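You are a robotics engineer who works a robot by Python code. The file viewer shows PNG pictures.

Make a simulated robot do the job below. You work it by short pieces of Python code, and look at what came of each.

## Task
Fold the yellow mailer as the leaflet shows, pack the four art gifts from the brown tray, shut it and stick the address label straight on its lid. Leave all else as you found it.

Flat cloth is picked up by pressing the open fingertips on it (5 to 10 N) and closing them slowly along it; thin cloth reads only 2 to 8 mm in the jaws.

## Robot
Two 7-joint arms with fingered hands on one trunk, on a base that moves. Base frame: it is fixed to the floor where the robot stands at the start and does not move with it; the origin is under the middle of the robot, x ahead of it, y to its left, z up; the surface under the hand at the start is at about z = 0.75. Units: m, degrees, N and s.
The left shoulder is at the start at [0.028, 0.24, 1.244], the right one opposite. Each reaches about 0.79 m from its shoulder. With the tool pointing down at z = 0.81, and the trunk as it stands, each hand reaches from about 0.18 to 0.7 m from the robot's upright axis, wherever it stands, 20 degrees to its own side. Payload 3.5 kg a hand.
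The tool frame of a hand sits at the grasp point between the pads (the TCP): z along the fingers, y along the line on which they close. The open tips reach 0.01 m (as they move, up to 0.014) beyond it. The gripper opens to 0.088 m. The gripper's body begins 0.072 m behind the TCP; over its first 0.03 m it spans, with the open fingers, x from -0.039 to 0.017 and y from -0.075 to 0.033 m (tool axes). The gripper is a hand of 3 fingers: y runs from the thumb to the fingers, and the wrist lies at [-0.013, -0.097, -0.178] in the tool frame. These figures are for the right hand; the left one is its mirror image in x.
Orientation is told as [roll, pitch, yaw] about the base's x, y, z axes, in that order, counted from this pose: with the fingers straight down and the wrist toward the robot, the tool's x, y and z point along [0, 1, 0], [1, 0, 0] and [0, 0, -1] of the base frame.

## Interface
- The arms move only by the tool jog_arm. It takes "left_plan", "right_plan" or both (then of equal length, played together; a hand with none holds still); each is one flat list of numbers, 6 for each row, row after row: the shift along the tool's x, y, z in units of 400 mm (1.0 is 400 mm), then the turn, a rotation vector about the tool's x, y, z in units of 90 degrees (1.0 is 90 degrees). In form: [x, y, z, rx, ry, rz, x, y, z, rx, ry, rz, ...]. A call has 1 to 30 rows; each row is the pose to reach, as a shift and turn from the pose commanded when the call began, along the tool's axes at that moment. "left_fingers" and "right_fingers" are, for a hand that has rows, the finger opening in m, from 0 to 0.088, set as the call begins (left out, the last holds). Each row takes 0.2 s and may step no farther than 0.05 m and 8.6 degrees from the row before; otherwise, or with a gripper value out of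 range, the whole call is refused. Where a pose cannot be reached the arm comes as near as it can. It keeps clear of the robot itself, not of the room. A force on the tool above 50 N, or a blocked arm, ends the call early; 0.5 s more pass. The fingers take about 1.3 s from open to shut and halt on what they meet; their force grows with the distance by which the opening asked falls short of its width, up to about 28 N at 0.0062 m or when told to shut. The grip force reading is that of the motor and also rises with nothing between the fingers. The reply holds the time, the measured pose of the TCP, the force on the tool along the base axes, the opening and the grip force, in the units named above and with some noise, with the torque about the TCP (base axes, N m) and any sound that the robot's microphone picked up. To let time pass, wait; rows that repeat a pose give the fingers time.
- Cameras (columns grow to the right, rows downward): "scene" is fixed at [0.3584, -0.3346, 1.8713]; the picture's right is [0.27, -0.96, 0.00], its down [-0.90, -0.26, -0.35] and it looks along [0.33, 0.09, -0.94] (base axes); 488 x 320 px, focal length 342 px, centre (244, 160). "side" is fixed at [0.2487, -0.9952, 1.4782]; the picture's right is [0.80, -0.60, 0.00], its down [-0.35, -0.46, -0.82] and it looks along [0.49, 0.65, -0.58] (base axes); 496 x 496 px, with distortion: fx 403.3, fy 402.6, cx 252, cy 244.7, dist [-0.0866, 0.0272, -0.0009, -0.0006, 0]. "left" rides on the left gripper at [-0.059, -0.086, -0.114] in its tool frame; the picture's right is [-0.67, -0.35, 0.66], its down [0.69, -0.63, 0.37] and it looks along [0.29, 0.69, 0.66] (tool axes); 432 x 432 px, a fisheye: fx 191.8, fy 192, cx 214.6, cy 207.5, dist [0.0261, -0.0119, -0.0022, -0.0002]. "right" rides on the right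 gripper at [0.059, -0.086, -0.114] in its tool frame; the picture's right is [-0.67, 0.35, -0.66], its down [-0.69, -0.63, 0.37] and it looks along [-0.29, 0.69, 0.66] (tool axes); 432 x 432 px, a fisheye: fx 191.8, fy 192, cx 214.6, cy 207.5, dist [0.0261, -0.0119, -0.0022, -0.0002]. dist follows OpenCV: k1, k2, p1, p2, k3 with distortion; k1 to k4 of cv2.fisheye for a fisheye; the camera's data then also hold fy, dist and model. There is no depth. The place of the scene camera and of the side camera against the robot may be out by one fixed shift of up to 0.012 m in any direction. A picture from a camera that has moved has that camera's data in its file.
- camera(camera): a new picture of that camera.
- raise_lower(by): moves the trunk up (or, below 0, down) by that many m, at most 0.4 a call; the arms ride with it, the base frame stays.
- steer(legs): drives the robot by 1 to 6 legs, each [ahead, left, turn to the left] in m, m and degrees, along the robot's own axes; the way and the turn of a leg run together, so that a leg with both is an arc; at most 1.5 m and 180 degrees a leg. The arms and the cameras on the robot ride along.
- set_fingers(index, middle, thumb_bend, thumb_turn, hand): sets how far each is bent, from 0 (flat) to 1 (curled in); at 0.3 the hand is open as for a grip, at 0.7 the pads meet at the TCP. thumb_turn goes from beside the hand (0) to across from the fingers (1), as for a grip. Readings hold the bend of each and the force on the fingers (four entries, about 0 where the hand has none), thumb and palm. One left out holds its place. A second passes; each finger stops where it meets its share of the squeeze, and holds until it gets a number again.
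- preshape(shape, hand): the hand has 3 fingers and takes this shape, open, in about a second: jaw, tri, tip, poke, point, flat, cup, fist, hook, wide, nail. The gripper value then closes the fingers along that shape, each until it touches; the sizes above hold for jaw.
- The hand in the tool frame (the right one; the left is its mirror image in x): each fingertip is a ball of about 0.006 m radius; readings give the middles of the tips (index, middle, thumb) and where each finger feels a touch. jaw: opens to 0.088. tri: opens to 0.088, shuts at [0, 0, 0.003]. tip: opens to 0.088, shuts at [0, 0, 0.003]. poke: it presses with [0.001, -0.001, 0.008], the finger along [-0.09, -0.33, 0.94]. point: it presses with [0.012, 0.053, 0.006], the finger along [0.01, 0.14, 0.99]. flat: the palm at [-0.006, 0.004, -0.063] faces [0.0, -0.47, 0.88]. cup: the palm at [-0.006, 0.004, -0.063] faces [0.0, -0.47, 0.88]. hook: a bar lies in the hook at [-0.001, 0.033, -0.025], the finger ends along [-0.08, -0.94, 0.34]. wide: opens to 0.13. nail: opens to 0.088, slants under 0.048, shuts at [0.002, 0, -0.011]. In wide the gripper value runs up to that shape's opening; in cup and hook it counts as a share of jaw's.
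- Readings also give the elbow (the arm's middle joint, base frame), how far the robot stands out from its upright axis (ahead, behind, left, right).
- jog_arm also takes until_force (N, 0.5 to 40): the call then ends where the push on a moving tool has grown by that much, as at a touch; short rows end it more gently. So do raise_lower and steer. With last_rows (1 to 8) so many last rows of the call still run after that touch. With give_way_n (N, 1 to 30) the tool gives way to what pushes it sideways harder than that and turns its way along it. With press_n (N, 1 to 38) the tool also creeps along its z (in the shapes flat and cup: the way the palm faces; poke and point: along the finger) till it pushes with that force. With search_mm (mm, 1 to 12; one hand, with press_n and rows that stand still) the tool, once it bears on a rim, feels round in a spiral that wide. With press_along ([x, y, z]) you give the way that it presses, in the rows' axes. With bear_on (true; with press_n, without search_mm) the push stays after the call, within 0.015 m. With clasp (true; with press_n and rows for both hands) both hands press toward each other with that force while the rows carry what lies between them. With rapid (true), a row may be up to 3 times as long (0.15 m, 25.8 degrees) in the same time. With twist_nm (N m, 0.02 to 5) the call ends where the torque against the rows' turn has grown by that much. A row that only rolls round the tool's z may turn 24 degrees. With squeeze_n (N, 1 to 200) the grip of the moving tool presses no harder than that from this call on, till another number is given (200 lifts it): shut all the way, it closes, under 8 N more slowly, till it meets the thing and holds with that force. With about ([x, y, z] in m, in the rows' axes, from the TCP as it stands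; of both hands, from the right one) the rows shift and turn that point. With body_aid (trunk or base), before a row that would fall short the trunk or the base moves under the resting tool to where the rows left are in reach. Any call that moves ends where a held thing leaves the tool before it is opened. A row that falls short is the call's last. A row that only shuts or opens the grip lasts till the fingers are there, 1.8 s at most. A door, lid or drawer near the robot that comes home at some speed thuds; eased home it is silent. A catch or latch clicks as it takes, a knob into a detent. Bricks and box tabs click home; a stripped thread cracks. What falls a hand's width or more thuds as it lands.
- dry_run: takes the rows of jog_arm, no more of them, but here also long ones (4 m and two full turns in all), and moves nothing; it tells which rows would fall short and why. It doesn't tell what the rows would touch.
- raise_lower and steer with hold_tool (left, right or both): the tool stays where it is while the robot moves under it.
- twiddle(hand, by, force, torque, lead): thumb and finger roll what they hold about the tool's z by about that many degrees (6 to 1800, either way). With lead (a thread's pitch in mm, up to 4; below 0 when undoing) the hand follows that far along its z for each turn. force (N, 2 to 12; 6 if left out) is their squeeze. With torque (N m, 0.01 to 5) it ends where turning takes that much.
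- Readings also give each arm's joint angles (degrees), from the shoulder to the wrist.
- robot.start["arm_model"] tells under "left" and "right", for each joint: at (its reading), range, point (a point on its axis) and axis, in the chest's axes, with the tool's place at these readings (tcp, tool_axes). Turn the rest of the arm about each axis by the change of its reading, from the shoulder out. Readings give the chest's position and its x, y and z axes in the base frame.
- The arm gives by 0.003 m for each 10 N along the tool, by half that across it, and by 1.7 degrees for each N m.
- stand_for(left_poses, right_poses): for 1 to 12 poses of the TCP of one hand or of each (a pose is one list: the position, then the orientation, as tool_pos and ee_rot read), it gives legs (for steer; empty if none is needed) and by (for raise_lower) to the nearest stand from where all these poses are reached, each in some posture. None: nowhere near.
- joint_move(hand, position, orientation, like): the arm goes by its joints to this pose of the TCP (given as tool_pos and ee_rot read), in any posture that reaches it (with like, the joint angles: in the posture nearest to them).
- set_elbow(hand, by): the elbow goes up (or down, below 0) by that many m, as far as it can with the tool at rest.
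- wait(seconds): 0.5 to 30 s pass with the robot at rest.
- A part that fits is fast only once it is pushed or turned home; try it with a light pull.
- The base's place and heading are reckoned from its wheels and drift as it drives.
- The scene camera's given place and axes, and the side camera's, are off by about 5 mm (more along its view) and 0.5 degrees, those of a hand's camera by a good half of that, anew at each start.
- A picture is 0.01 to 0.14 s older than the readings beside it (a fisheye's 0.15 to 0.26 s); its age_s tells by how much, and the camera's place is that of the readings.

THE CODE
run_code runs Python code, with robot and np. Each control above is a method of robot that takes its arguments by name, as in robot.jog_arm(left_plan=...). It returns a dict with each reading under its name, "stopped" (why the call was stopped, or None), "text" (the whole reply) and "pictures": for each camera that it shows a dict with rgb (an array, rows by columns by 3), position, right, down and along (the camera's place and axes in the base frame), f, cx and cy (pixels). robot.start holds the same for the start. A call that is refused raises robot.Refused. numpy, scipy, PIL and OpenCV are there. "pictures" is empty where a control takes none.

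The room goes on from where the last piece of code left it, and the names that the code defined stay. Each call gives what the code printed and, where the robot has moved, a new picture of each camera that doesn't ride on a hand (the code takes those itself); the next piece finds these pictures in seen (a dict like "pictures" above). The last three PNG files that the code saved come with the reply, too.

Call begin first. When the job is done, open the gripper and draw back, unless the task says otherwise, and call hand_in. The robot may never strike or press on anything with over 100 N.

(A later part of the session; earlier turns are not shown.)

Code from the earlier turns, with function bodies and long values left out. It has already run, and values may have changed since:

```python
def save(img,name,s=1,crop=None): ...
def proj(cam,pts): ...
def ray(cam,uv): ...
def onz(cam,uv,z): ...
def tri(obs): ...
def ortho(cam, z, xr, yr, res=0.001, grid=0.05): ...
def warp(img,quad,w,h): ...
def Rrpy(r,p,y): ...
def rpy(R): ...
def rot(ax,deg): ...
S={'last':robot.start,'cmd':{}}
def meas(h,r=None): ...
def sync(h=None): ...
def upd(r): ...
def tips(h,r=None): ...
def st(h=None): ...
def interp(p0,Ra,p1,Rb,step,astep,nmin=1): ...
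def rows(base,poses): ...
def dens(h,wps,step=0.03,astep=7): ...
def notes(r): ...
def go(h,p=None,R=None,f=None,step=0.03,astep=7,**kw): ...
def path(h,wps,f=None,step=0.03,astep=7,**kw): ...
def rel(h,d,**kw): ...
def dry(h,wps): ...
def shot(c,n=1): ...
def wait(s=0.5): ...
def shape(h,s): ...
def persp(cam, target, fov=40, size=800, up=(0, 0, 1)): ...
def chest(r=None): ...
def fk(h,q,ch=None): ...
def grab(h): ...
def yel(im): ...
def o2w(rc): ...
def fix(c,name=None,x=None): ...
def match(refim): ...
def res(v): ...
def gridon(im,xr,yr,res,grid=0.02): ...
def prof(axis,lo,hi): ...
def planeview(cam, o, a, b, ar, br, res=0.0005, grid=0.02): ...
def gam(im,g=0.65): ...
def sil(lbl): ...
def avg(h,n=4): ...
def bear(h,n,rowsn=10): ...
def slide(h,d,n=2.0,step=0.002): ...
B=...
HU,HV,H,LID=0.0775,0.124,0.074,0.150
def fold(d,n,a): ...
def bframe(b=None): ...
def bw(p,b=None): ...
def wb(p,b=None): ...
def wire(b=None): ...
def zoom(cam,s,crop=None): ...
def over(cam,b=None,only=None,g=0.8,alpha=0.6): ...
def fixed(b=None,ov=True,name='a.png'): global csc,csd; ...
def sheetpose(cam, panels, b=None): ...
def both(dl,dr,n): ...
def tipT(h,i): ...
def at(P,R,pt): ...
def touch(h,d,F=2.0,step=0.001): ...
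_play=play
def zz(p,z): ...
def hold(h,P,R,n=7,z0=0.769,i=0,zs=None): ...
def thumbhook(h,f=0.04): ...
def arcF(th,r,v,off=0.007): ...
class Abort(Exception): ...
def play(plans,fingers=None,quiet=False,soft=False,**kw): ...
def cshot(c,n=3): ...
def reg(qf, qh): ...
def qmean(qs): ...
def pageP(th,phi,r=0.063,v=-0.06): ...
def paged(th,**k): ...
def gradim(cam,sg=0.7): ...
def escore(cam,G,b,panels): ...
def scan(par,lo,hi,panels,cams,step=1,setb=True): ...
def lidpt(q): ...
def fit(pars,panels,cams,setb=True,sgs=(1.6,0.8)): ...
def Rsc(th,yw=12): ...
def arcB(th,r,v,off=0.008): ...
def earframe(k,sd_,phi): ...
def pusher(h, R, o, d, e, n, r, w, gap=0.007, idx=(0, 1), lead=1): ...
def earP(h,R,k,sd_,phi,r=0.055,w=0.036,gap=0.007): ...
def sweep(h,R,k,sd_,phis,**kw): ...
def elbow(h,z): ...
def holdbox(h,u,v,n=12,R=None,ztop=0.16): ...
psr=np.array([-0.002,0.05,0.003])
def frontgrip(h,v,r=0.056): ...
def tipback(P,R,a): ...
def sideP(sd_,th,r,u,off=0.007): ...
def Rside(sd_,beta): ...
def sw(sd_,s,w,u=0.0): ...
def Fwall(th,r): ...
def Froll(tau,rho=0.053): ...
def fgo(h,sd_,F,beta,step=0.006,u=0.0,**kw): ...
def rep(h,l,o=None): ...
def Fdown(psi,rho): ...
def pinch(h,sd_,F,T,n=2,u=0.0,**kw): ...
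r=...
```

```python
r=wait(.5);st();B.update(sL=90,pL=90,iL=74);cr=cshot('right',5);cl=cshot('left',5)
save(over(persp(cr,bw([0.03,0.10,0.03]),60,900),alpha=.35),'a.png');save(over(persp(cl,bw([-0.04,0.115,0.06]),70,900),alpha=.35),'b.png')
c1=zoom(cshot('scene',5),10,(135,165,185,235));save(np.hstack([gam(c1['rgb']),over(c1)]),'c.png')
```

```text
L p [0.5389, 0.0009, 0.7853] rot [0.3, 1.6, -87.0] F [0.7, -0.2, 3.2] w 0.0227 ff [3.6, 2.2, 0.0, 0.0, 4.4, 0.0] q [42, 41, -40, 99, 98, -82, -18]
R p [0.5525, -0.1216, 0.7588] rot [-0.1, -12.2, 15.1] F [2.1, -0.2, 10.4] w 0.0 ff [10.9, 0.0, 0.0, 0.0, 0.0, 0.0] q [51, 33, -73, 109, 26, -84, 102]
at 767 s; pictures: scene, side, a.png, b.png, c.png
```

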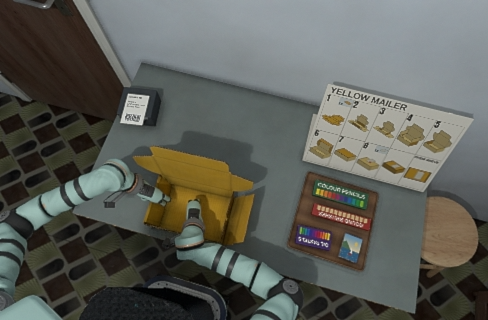

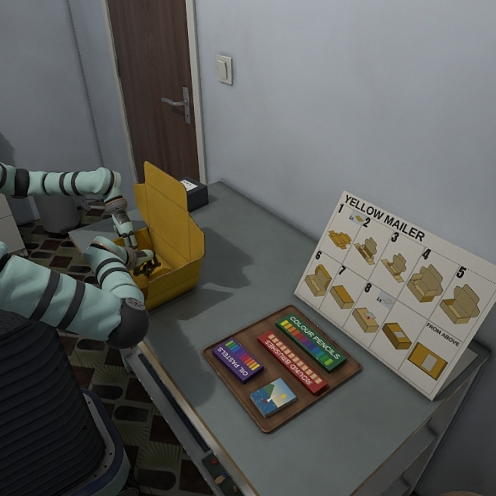

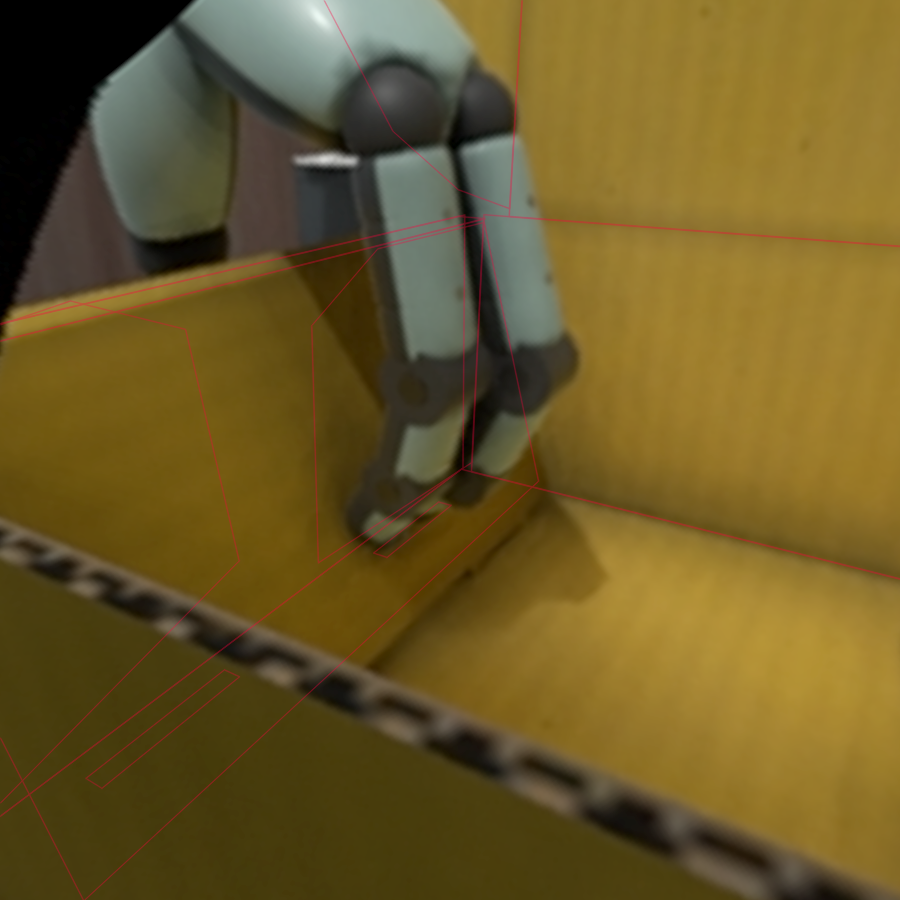

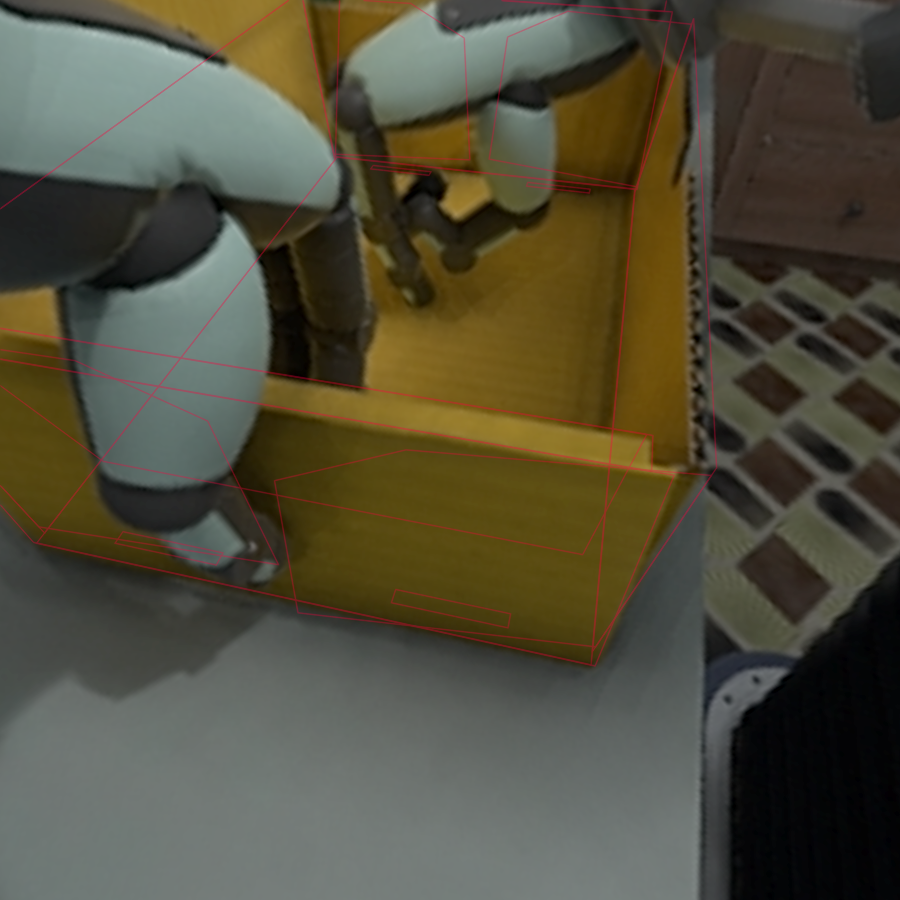

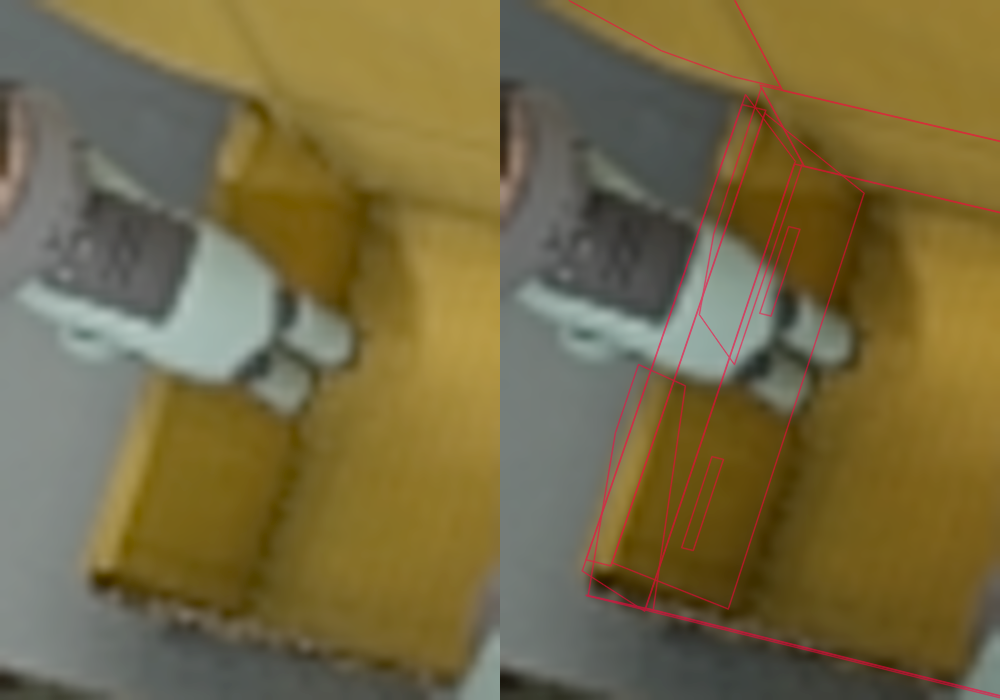

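```python
FMAX=[17]
def rep(h,l,o=None):
    r=S['last'];o=o or ('right' if h=='left' else 'left');print(l,'ff',r[h+'_finger forces'],'F',np.round(bframe()[1].T@r[h+'_force'],1),'hold',np.round(bframe()[1].T@r[o+'_force'],1))
    if max(r[h+'_finger forces'])>FMAX[0]: raise Abort('force')
for F,T in [((0.0225,0.0365),(-0.008,0.038)),((0.0185,0.0375),(-0.008,0.039)),((0.0145,0.0375),(-0.008,0.039))]:
    r=pinch('left','L',F,T,n=4);r=wait(.5);rep('left','after')
B.update(sL=90,pL=90,iL=90);cr=cshot('right',5);cl=cshot('left',5)
save(over(persp(cr,bw([0.03,0.10,0.03]),60,900),alpha=.35),'a.png');save(over(persp(cl,bw([-0.04,0.115,0.06]),70,900),alpha=.35),'b.png')
```

```text
g 0.019 b -3 tips s [ 0.0241  0.0244 -0.0071] w [0.0306 0.0309 0.0334]  ff [7.2, 5.6, 0.0, 0.1, 9.2, 0.0] F [-0.4 -4.1  0.2] hold [ 0.8  1.3 10.6]
after ff [7.7, 5.3, 0.0, 0.1, 9.7, 0.0] F [ 0.5 -2.9  0.1] hold [ 0.7  0.6 10.9]
g 0.015 b -3 tips s [ 0.0224  0.0234 -0.0072] w [0.0325 0.0324 0.0343]  ff [9.1, 5.2, 0.0, 0.0, 9.9, 0.0] F [-1.  -5.5  1. ] hold [ 0.8  3.  10.5]
after ff [9.2, 5.3, 0.1, 0.1, 9.8, 0.0] F [-0.3 -5.4  0.2] hold [ 0.8  1.2 10.2]
g 0.011 b -4 tips s [ 0.0208  0.0216 -0.009 ] w [0.031  0.0317 0.0338]  ff [9.0, 6.0, 0.0, 0.1, 9.1, 0.0] F [ 0.6 -5.8  0.1] hold [-0.4  3.5  9.6]
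after ff [9.0, 6.2, 0.0, 0.0, 9.6, 0.1] F [-0.7 -5.4 -0.3] hold [-0.1  3.  11. ]
at 771 s; pictures: scene, side, a.png, b.png
```

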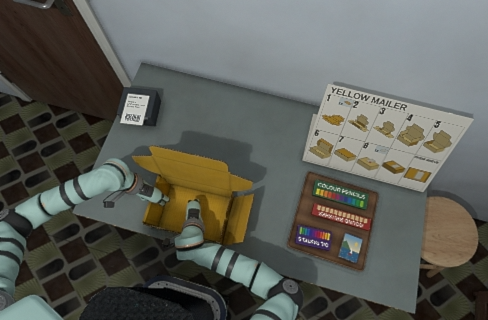

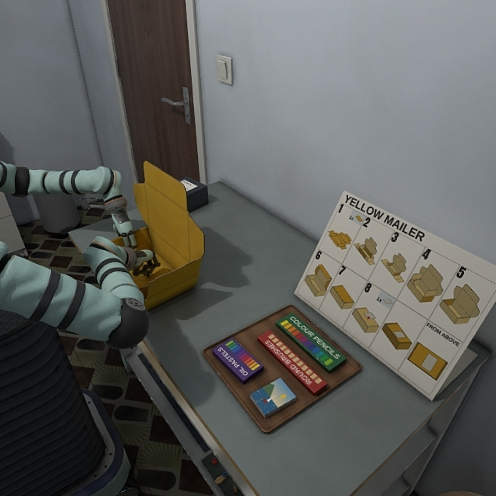

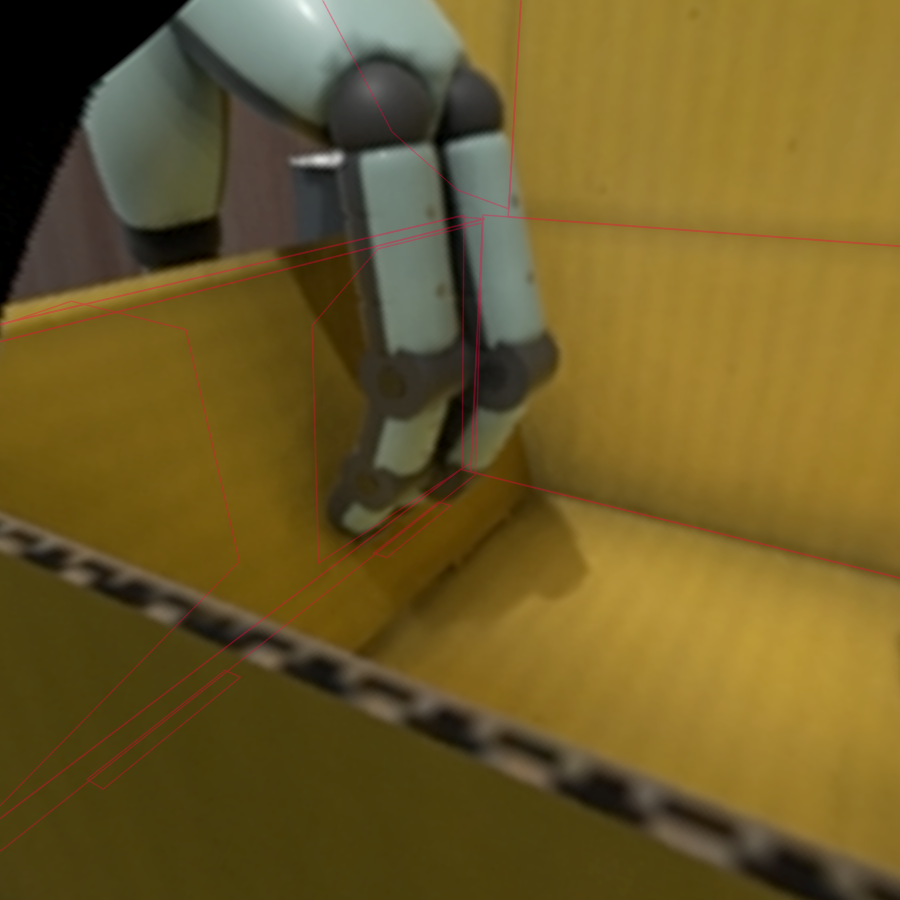

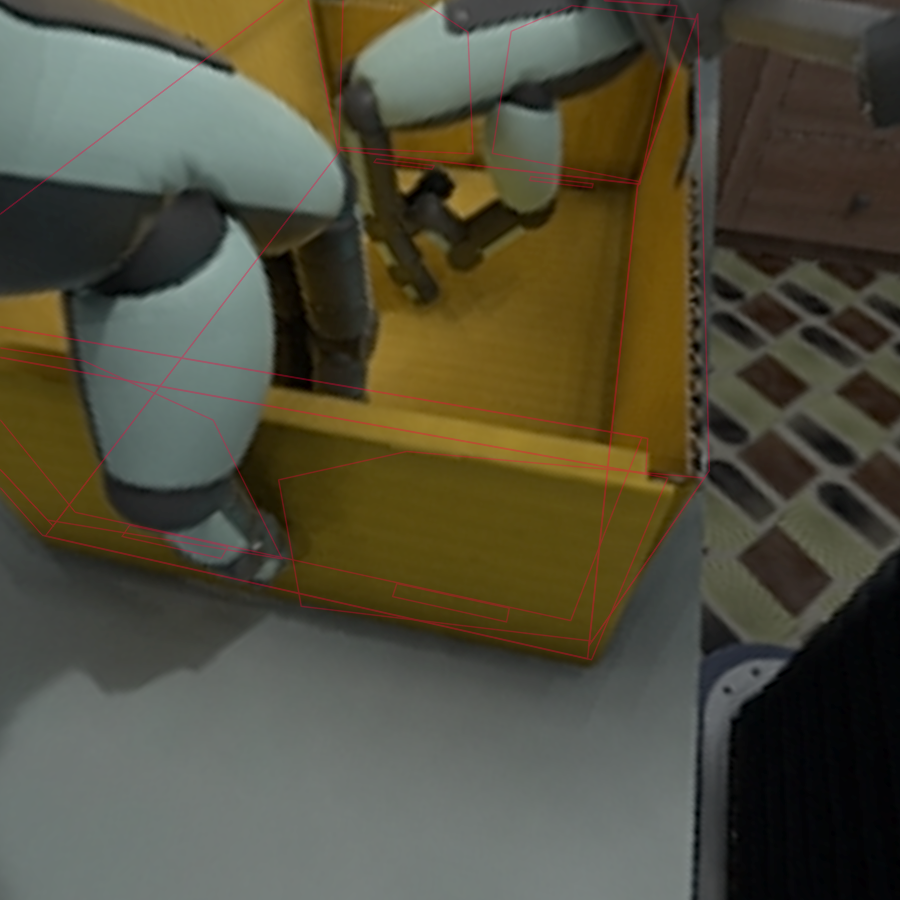

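```python
def pinch(h,sd_,F,T,n=2,u=0.0,sq=15,**kw):
    F=np.array(F);T=np.array(T);d=F-T;beta=np.degrees(np.arctan2(d[1],d[0]));g=max(0,np.linalg.norm(d)-0.012)
    R=Rside(sd_,beta);m=(F+T)/2;p=at(sw(sd_,m[0],m[1],u),R,[0,0,0.003])
    p0,R0_=S['cmd'][h]
    r=play({h:interp(p0,R0_,p,R,0.006,4,n)},{h:float(g)},squeeze_n=sq,**kw)
    t=wb(tips(h));s=HV-np.abs(t[:,1])
    print('g %.3f b %.0f'%(g,beta),'tips s',np.round(s,4),'w',np.round(t[:,2],4),end=' ');rep(h,'')
    return r
FMAX[0]=26
pinch('left','L',(0.033,0.036),(-0.009,0.036),n=3)
pinch('left','L',(0.037,0.027),(-0.009,0.027),n=3)
for F,T in [((0.030,0.027),(-0.008,0.027)),((0.024,0.0275),(-0.007,0.0275)),((0.019,0.028),(-0.006,0.028)),((0.014,0.029),(-0.005,0.029))]:
    r=pinch('left','L',F,T,n=4,sq=22);r=wait(.5);rep('left','after')
cr=cshot('right',5);cl=cshot('left',5)
save(over(persp(cr,bw([0.03,0.10,0.03]),60,900),alpha=.35),'a.png');save(over(persp(cl,bw([-0.04,0.115,0.06]),70,900),alpha=.35),'b.png')
```

```text
g 0.030 b 0 tips s [ 0.0319  0.0319 -0.0102] w [0.0313 0.0316 0.033 ]  ff [0.5, 0.2, 0.0, 0.0, 2.2, 0.1] F [0.  2.3 1.5] hold [0.1 1.4 9.9]
g 0.034 b 0 tips s [ 0.0295  0.0313 -0.0078] w [0.0215 0.021  0.0208]  ff [3.0, 0.0, 0.0, 0.1, 9.9, 0.0] F [-0.4  7.1  1.2] hold [ 0.5 -2.   9. ]
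g 0.026 b 0 tips s [ 0.0288  0.0289 -0.0098] w [0.0223 0.0221 0.0216]  ff [0.4, 0.4, 0.0, 0.1, 2.6, 0.0] F [0.1 1.8 0.7] hold [ 1.3 -0.3 10.1]
after ff [1.5, 0.3, 0.0, 0.1, 5.4, 0.0] F [-0.5  3.5  0. ] hold [ 1.5 -1.7  9.4]
g 0.019 b 0 tips s [ 0.0224  0.0233 -0.0087] w [0.0223 0.0229 0.0231]  ff [7.0, 3.3, 0.0, 0.1, 12.5, 0.0] F [0.4 2.4 0.1] hold [ 0.1 -1.2  9.2]
after ff [4.7, 1.9, 0.1, 0.0, 9.1, 0.1] F [-0.2  1.8  0.6] hold [ 1.3 -1.9  9.7]
g 0.013 b 0 tips s [ 0.0202  0.0198 -0.0086] w [0.0211 0.0214 0.0214]  ff [10.4, 4.1, 0.0, 0.0, 17.7, 0.0] F [ 0.9  2.6 -0.3] hold [-0.6 -1.5  9.9]
after ff [10.2, 3.9, 0.1, 0.1, 17.5, 0.1] F [ 0.4  2.5 -0.1] hold [-0.4 -2.2  9.1]
g 0.007 b 0 tips s [ 0.0173  0.0172 -0.0082] w [0.0223 0.0215 0.0239]  ff [9.8, 3.8, 0.0, 0.0, 15.8, 0.1] F [-0.3  1.4 -0.5] hold [-0.4 -1.4 10.5]
after ff [9.5, 3.5, 0.0, 0.1, 16.0, 0.0] F [-0.5  2.3 -0.8] hold [-1.1 -2.2 11.4]
at 781 s; pictures: scene, side, a.png, b.png
```

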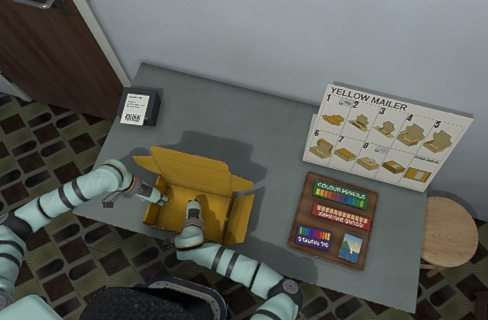

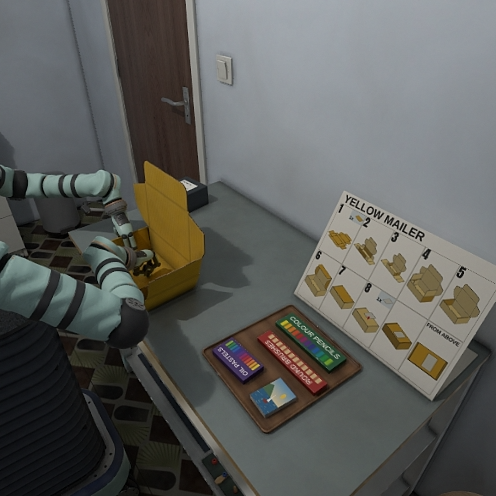

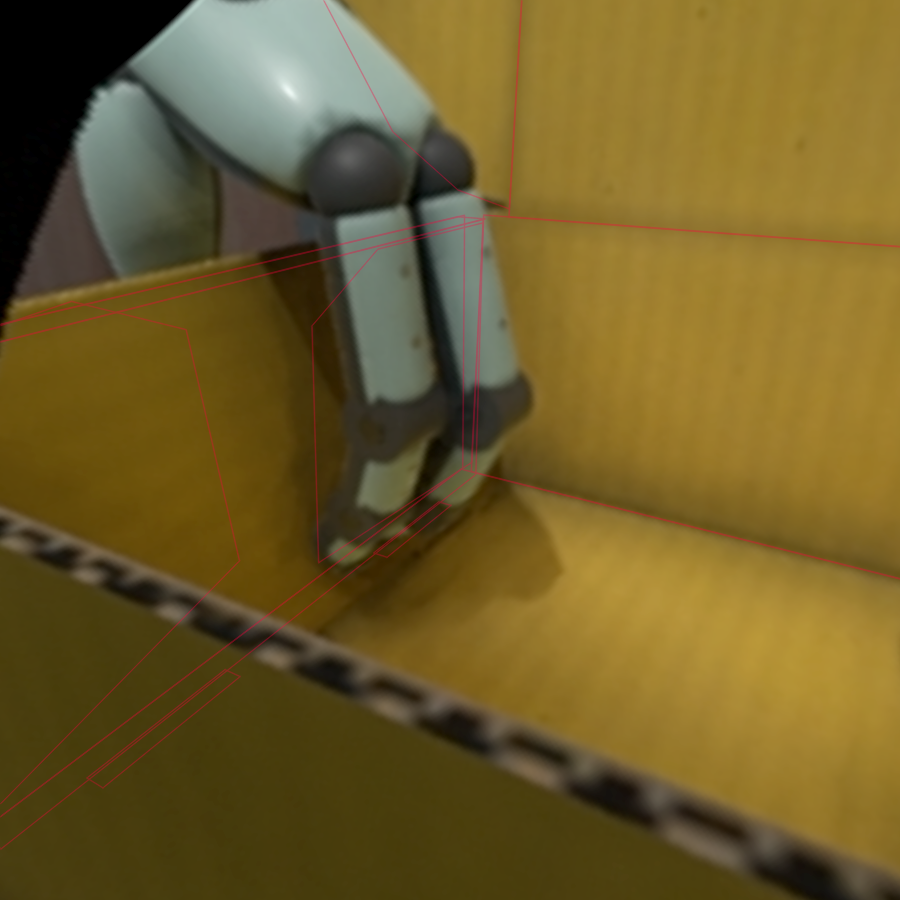

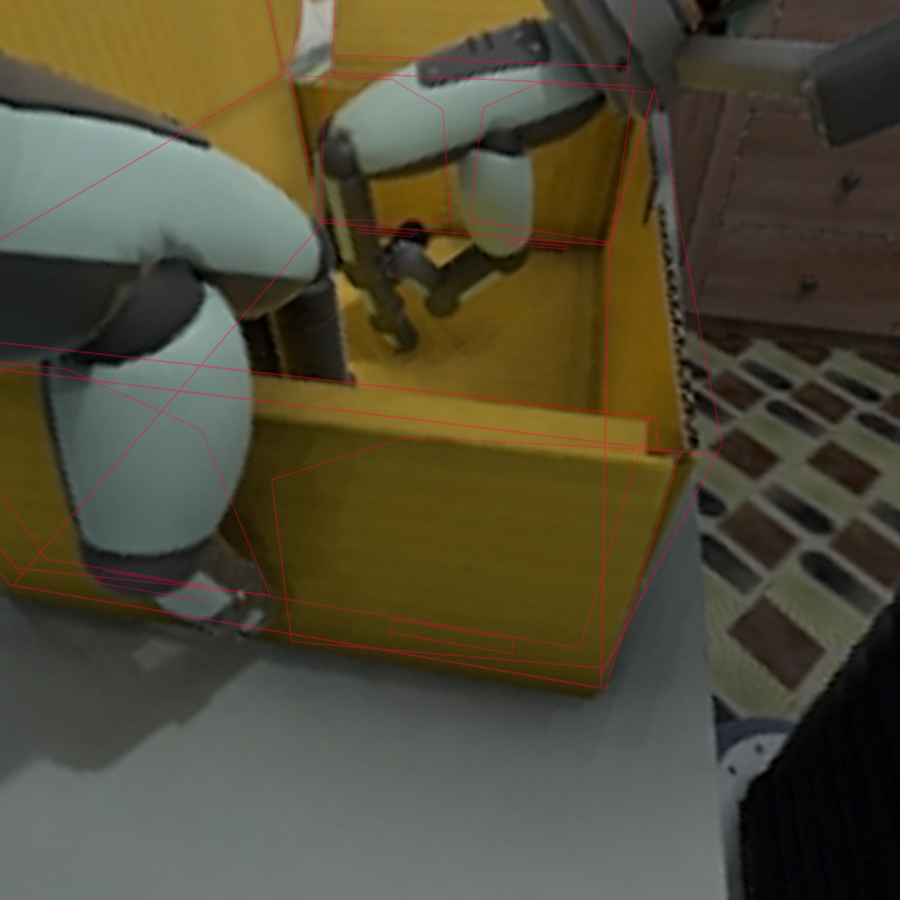

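```python
r=pinch('left','L',(0.0105,0.029),(-0.004,0.029),n=5,sq=24);r=wait(.5);rep('left','after');print(r['left_gripper_width'],r['left_gripper_force'])
cr=cshot('right',5);cl=cshot('left',5)
save(over(persp(cr,bw([0.03,0.10,0.03]),60,900),alpha=.35),'a.png');save(over(persp(cl,bw([-0.04,0.115,0.06]),70,900),alpha=.35),'b.png')
print([k for k in r.keys()])
```

```text
SHORT left [-0.0002  0.0018 -0.008 ] 0.5
Traceback (most recent call last):
  File "code73", line 2, in <module>
    r=pinch('left','L',(0.0105,0.029),(-0.004,0.029),n=5,sq=24);r=wait(.5);rep('left','after');print(r['left_gripper_width'],r['left_gripper_force'])
  File "code72", line 6, in pinch
    r=play({h:interp(p0,R0_,p,R,0.006,4,n)},{h:float(g)},squeeze_n=sq,**kw)
  File "code25", line 18, in play
    if 'SHORT' in t or 'out of reach' in t: raise Abort('short')
                                            ^^^^^^^^^^^^^^^^^^^^
Abort: short
at 782 s; pictures: scene, side
```

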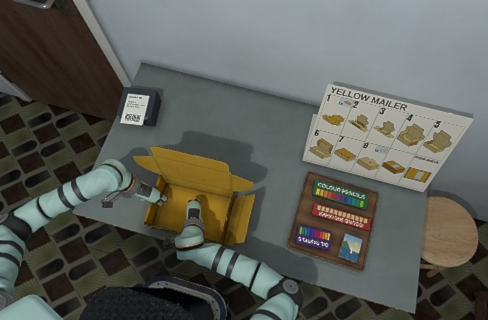

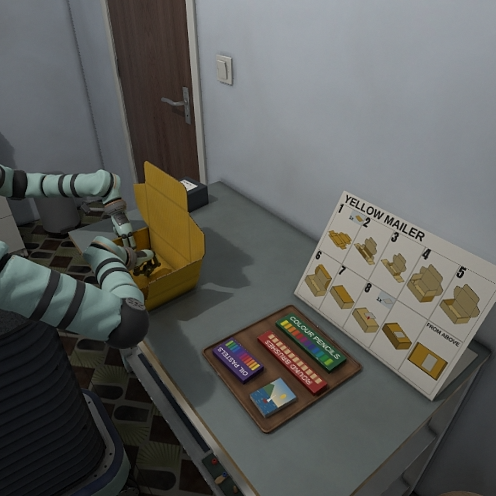

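```python
r=wait(.5);st();t=wb(tips('left'));print(HV-t[:,1],t[:,2],r['left_gripper_width'],r['left_gripper_force'])
cr=cshot('right',5);cl=cshot('left',5)
save(over(persp(cr,bw([0.03,0.10,0.03]),60,900),alpha=.35),'a.png');save(over(persp(cl,bw([-0.04,0.115,0.06]),70,900),alpha=.35),'b.png')
print([k for k in r.keys()])
```

```text
L p [0.5397, 0.0084, 0.7754] rot [0.4, 0.2, -86.9] F [0.7, 4.8, 0.4] w 0.0102 ff [10.7, 3.6, 0.1, 0.0, 19.2, 0.0] q [40, 41, -39, 98, 99, -80, -22]
R p [0.5523, -0.1214, 0.7603] rot [-0.3, -12.1, 15.3] F [-1.0, -3.3, 10.5] w 0.0 ff [10.8, 0.0, 0.0, 0.0, 0.0, 0.0] q [51, 33, -73, 109, 26, -84, 102]
[ 0.01035205  0.01100177 -0.00606363] [0.02243058 0.02232797 0.02382898] 0.0102 24.2
['stopped', 'text', 'time', 'left_tool_pos', 'left_ee_rot', 'left_force', 'left_mean force', 'left_torque', 'left_gripper_width', 'left_gripper_force', 'left_shape', 'left_bend', 'left_finger forces', 'left_fingertips', 'left_touch', 'left_joint angles', 'left_elbow', 'right_tool_pos', 'right_ee_rot', 'right_force', 'right_mean force', 'right_still pressing with', 'right_torque', 'right_gripper_width', 'right_gripper_force', 'right_shape', 'right_bend', 'right_finger forces', 'right_fingertips', 'right_touch', 'right_joint angles', 'right_elbow', 'trunk travel left (down, up)', 'robot x, y, heading', 'stands out', 'chest position', 'chest axes', 'pictures']
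at 783 s; pictures: scene, side, a.png, b.png
```

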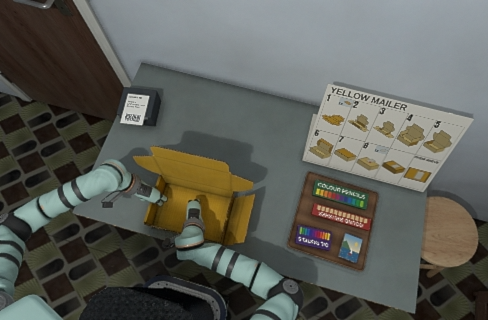

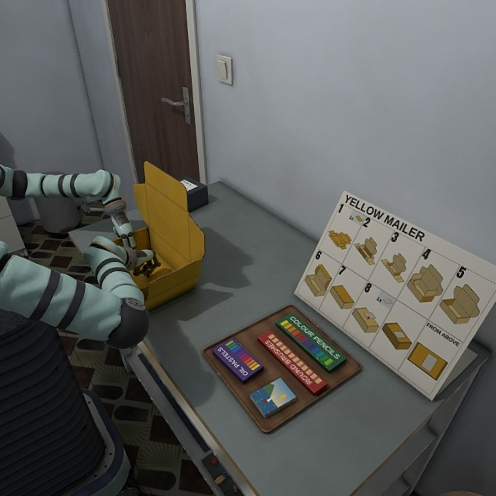

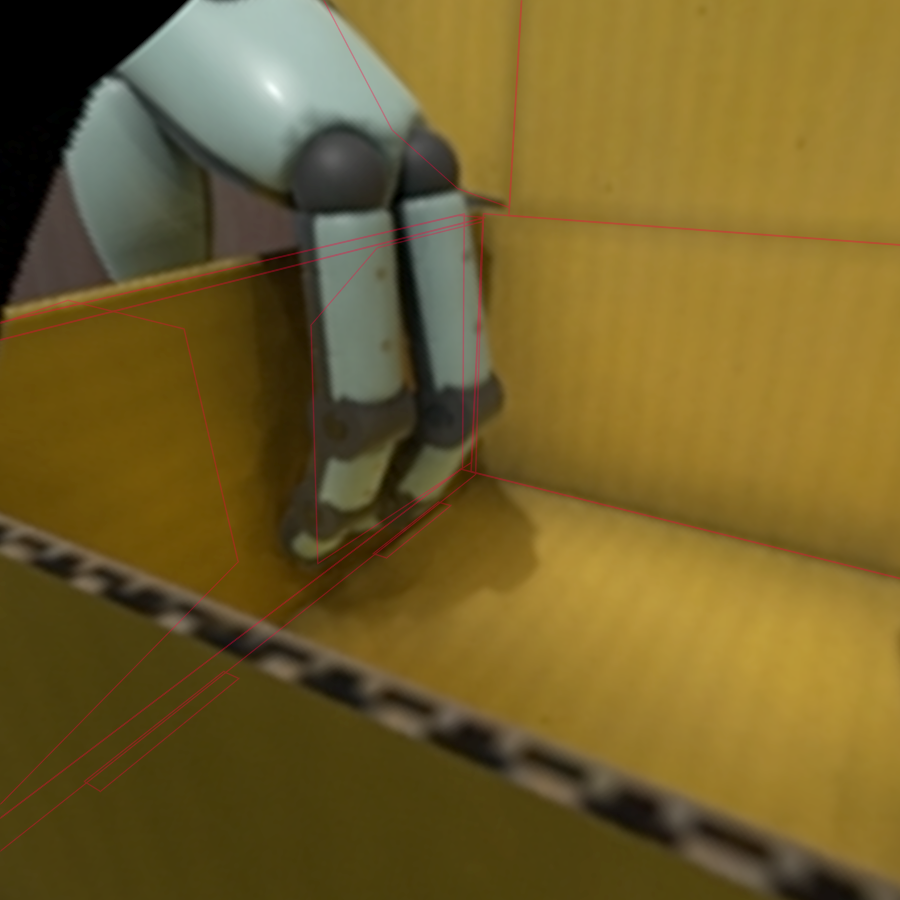

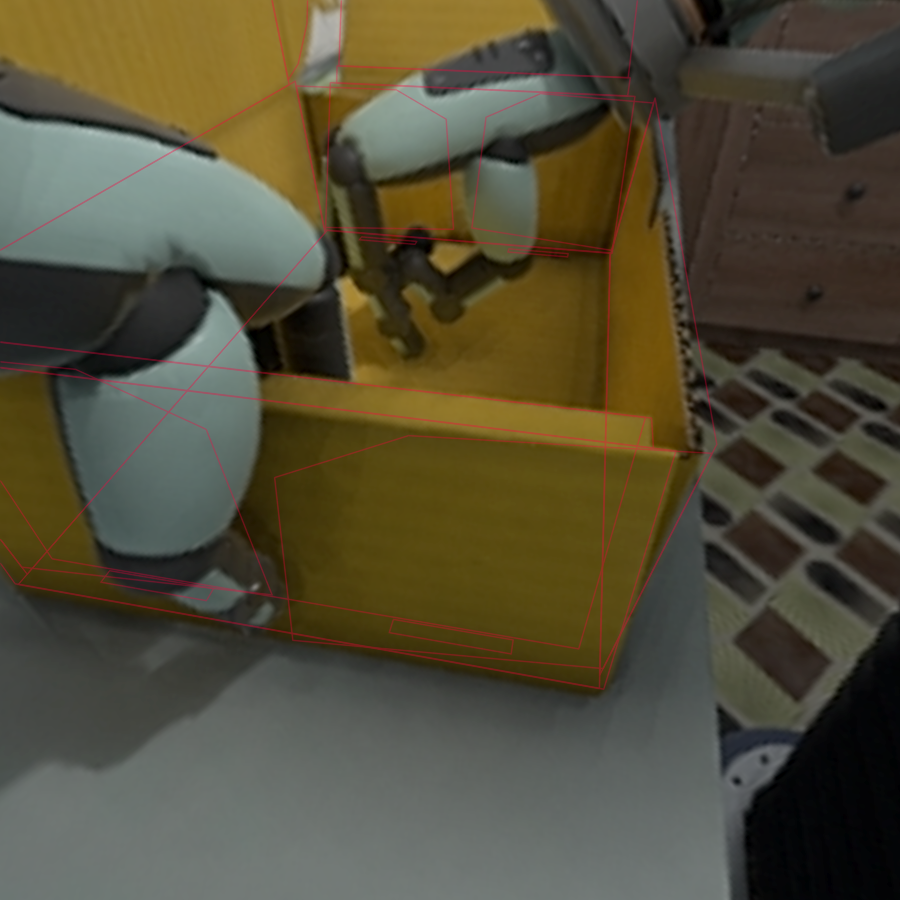

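```python
sync('left')
for g in [0.012,0.018,0.026,0.036]:
    r=play({'left':[S['cmd']['left']]*3},{'left':g},squeeze_n=24);t=wb(tips('left'));print(g,np.round(HV-t[:,1],4),r['left_finger forces'])
rel('left',[0,0,0.075],step=0.01);wait(.5)
cr=cshot('right',5);cl=cshot('left',5)
save(over(persp(cr,bw([0.03,0.10,0.03]),60,900),alpha=.35),'a.png');save(over(persp(cl,bw([-0.02,0.115,0.05]),70,900),alpha=.35),'b.png')
c1=zoom(cshot('scene',5),10,(135,165,185,235));save(np.hstack([gam(c1['rgb']),over(c1)]),'c.png')
```

```text
>> heard: click, click, click, click
  SOUND heard click, click, click, click
0.012 [ 0.0117  0.0117 -0.009 ] [1.0, 0.4, 0.0, 0.0, 1.1, 0.0]
0.018 [ 0.0142  0.015  -0.0143] [0.1, 0.0, 0.0, 0.0, 0.0, 0.1]
0.026 [ 0.0204  0.0205 -0.0184] [0.0, 0.0, 0.0, 0.0, 0.1, 0.1]
0.036 [ 0.0242  0.0253 -0.0239] [0.0, 0.0, 0.0, 0.1, 0.0, 0.0]
at 791 s; pictures: scene, side, a.png, b.png, c.png
```

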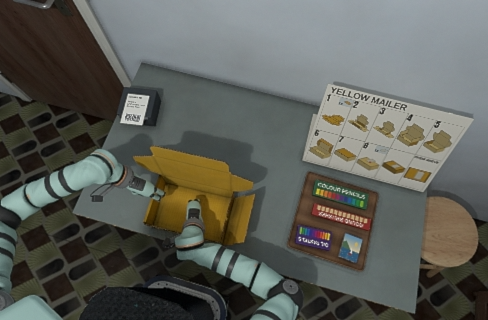

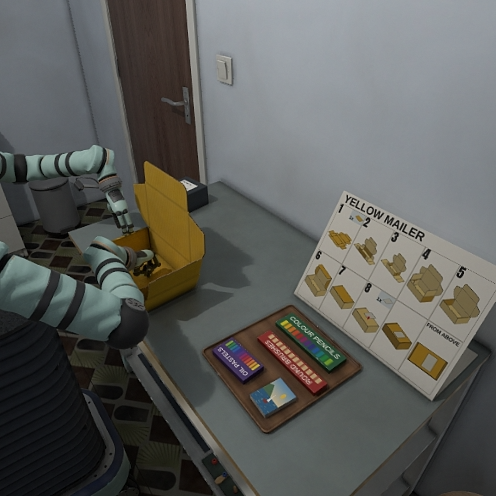

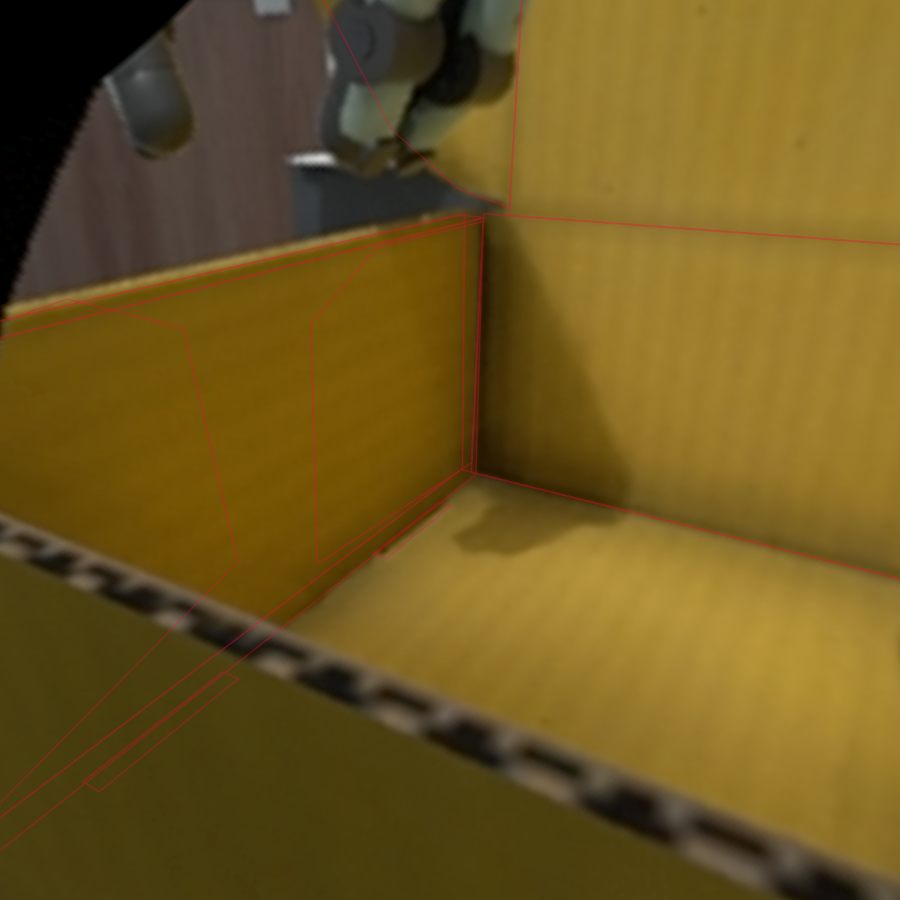

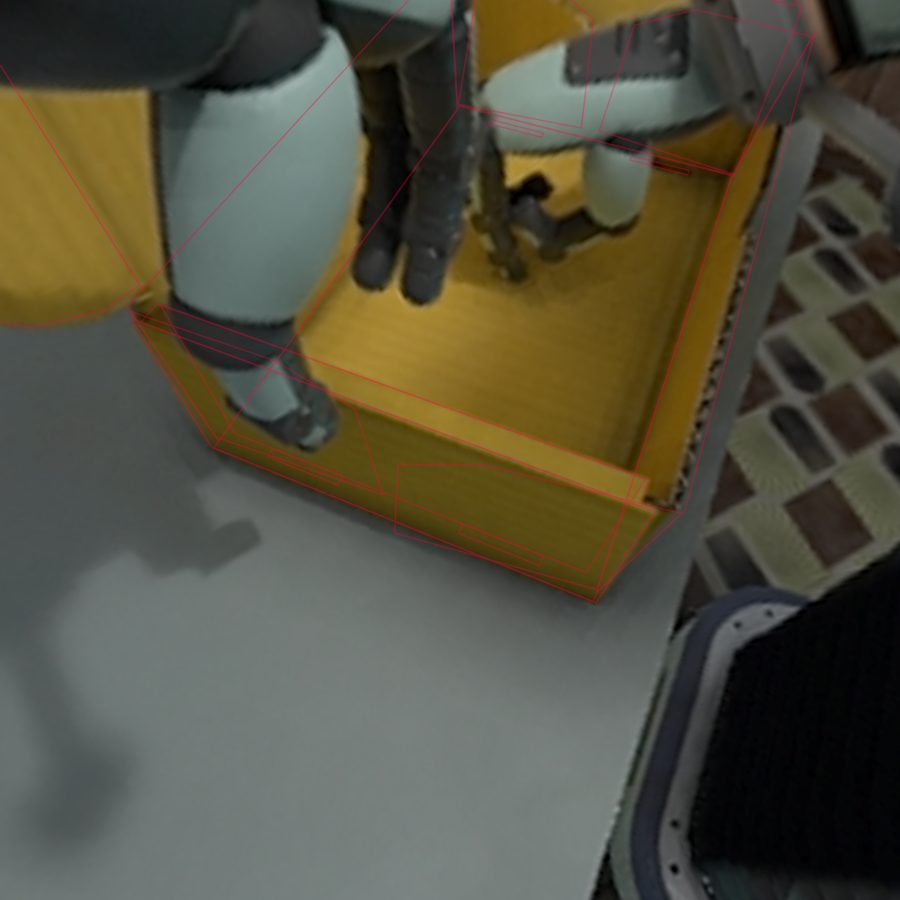

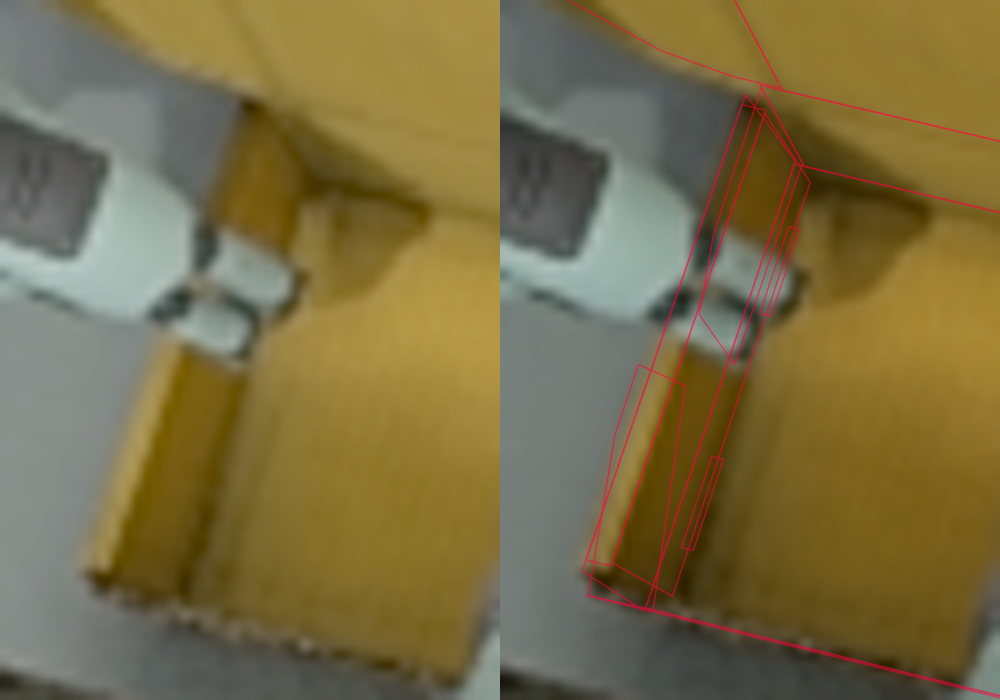

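```python
_play0=_play
def _play(plans,fingers=None,quiet=False,**kw):
    r=_play0(plans,fingers,quiet,**kw)
    for h in plans:
        tp,tR=S['cmd'][h];mp,mR=meas(h);F=np.array(r[h+'_force'],float)
        off=-(mR@((mR.T@F)*np.array([.00015,.00015,.0003]))) if np.linalg.norm(F)>2 else 0
        e=mp+off-tp;S['cmd'][h]=(tp+np.where(np.abs(e)>0.0016,0.5*e,0),tR)
    return r
B.update(F=86,Bk=87)
go('left',bw([-0.03,0.19,0.17]),rot('z',B['yaw'])@Rrpy(0,-5,-45),step=0.02,astep=6)
sync('right');rel('right',[0,0,0.008],step=0.002);rel('right',[0.004,0,0.17],step=0.015)
shape('right','jaw');shape('left','poke')
go('right',[0.53,-0.33,0.98],Rrpy(0,-5,40),f=0.088,step=0.02,astep=6)
R=Rside('R',20)
go('right',at(sw('R',-0.115,0.20),R,psr),R,step=0.02,astep=6)
holdbox('left',0.0,0.012,10);wait(.5);st()
cams=[cshot(c) for c in['scene','side','left','right']]
fixed();save(over(zoom(cams[3],2)),'b.png');save(over(zoom(cams[2],2)),'c.png')
```

```text
>> stopped in row 14 (left hand): touch
hold left [-0.0127  0.0119  0.0078] [3.5, -0.9, 9.4] [8.8, 0.1, 0.0, 0.1, 0.1, 0.0]
L p [0.5323, -0.102, 0.7605] rot [-0.3, -12.1, -9.2] F [1.9, -0.4, 10.0] w 0.0 ff [10.2, 0.0, 0.0, 0.0, 0.1, 0.0] q [46, 27, -70, 109, 25, -96, 107]
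R p [0.5563, -0.4028, 0.9374] rot [0.2, -20.4, 92.8] F [-0.3, 0.2, -0.5] w 0.0819 ff [0.0, 0.0, 0.0, 0.0, 0.0, 0.0] q [39, 68, -23, 85, 159, -100, -48]
at 818 s; pictures: scene, side, a.png, b.png, c.png
```

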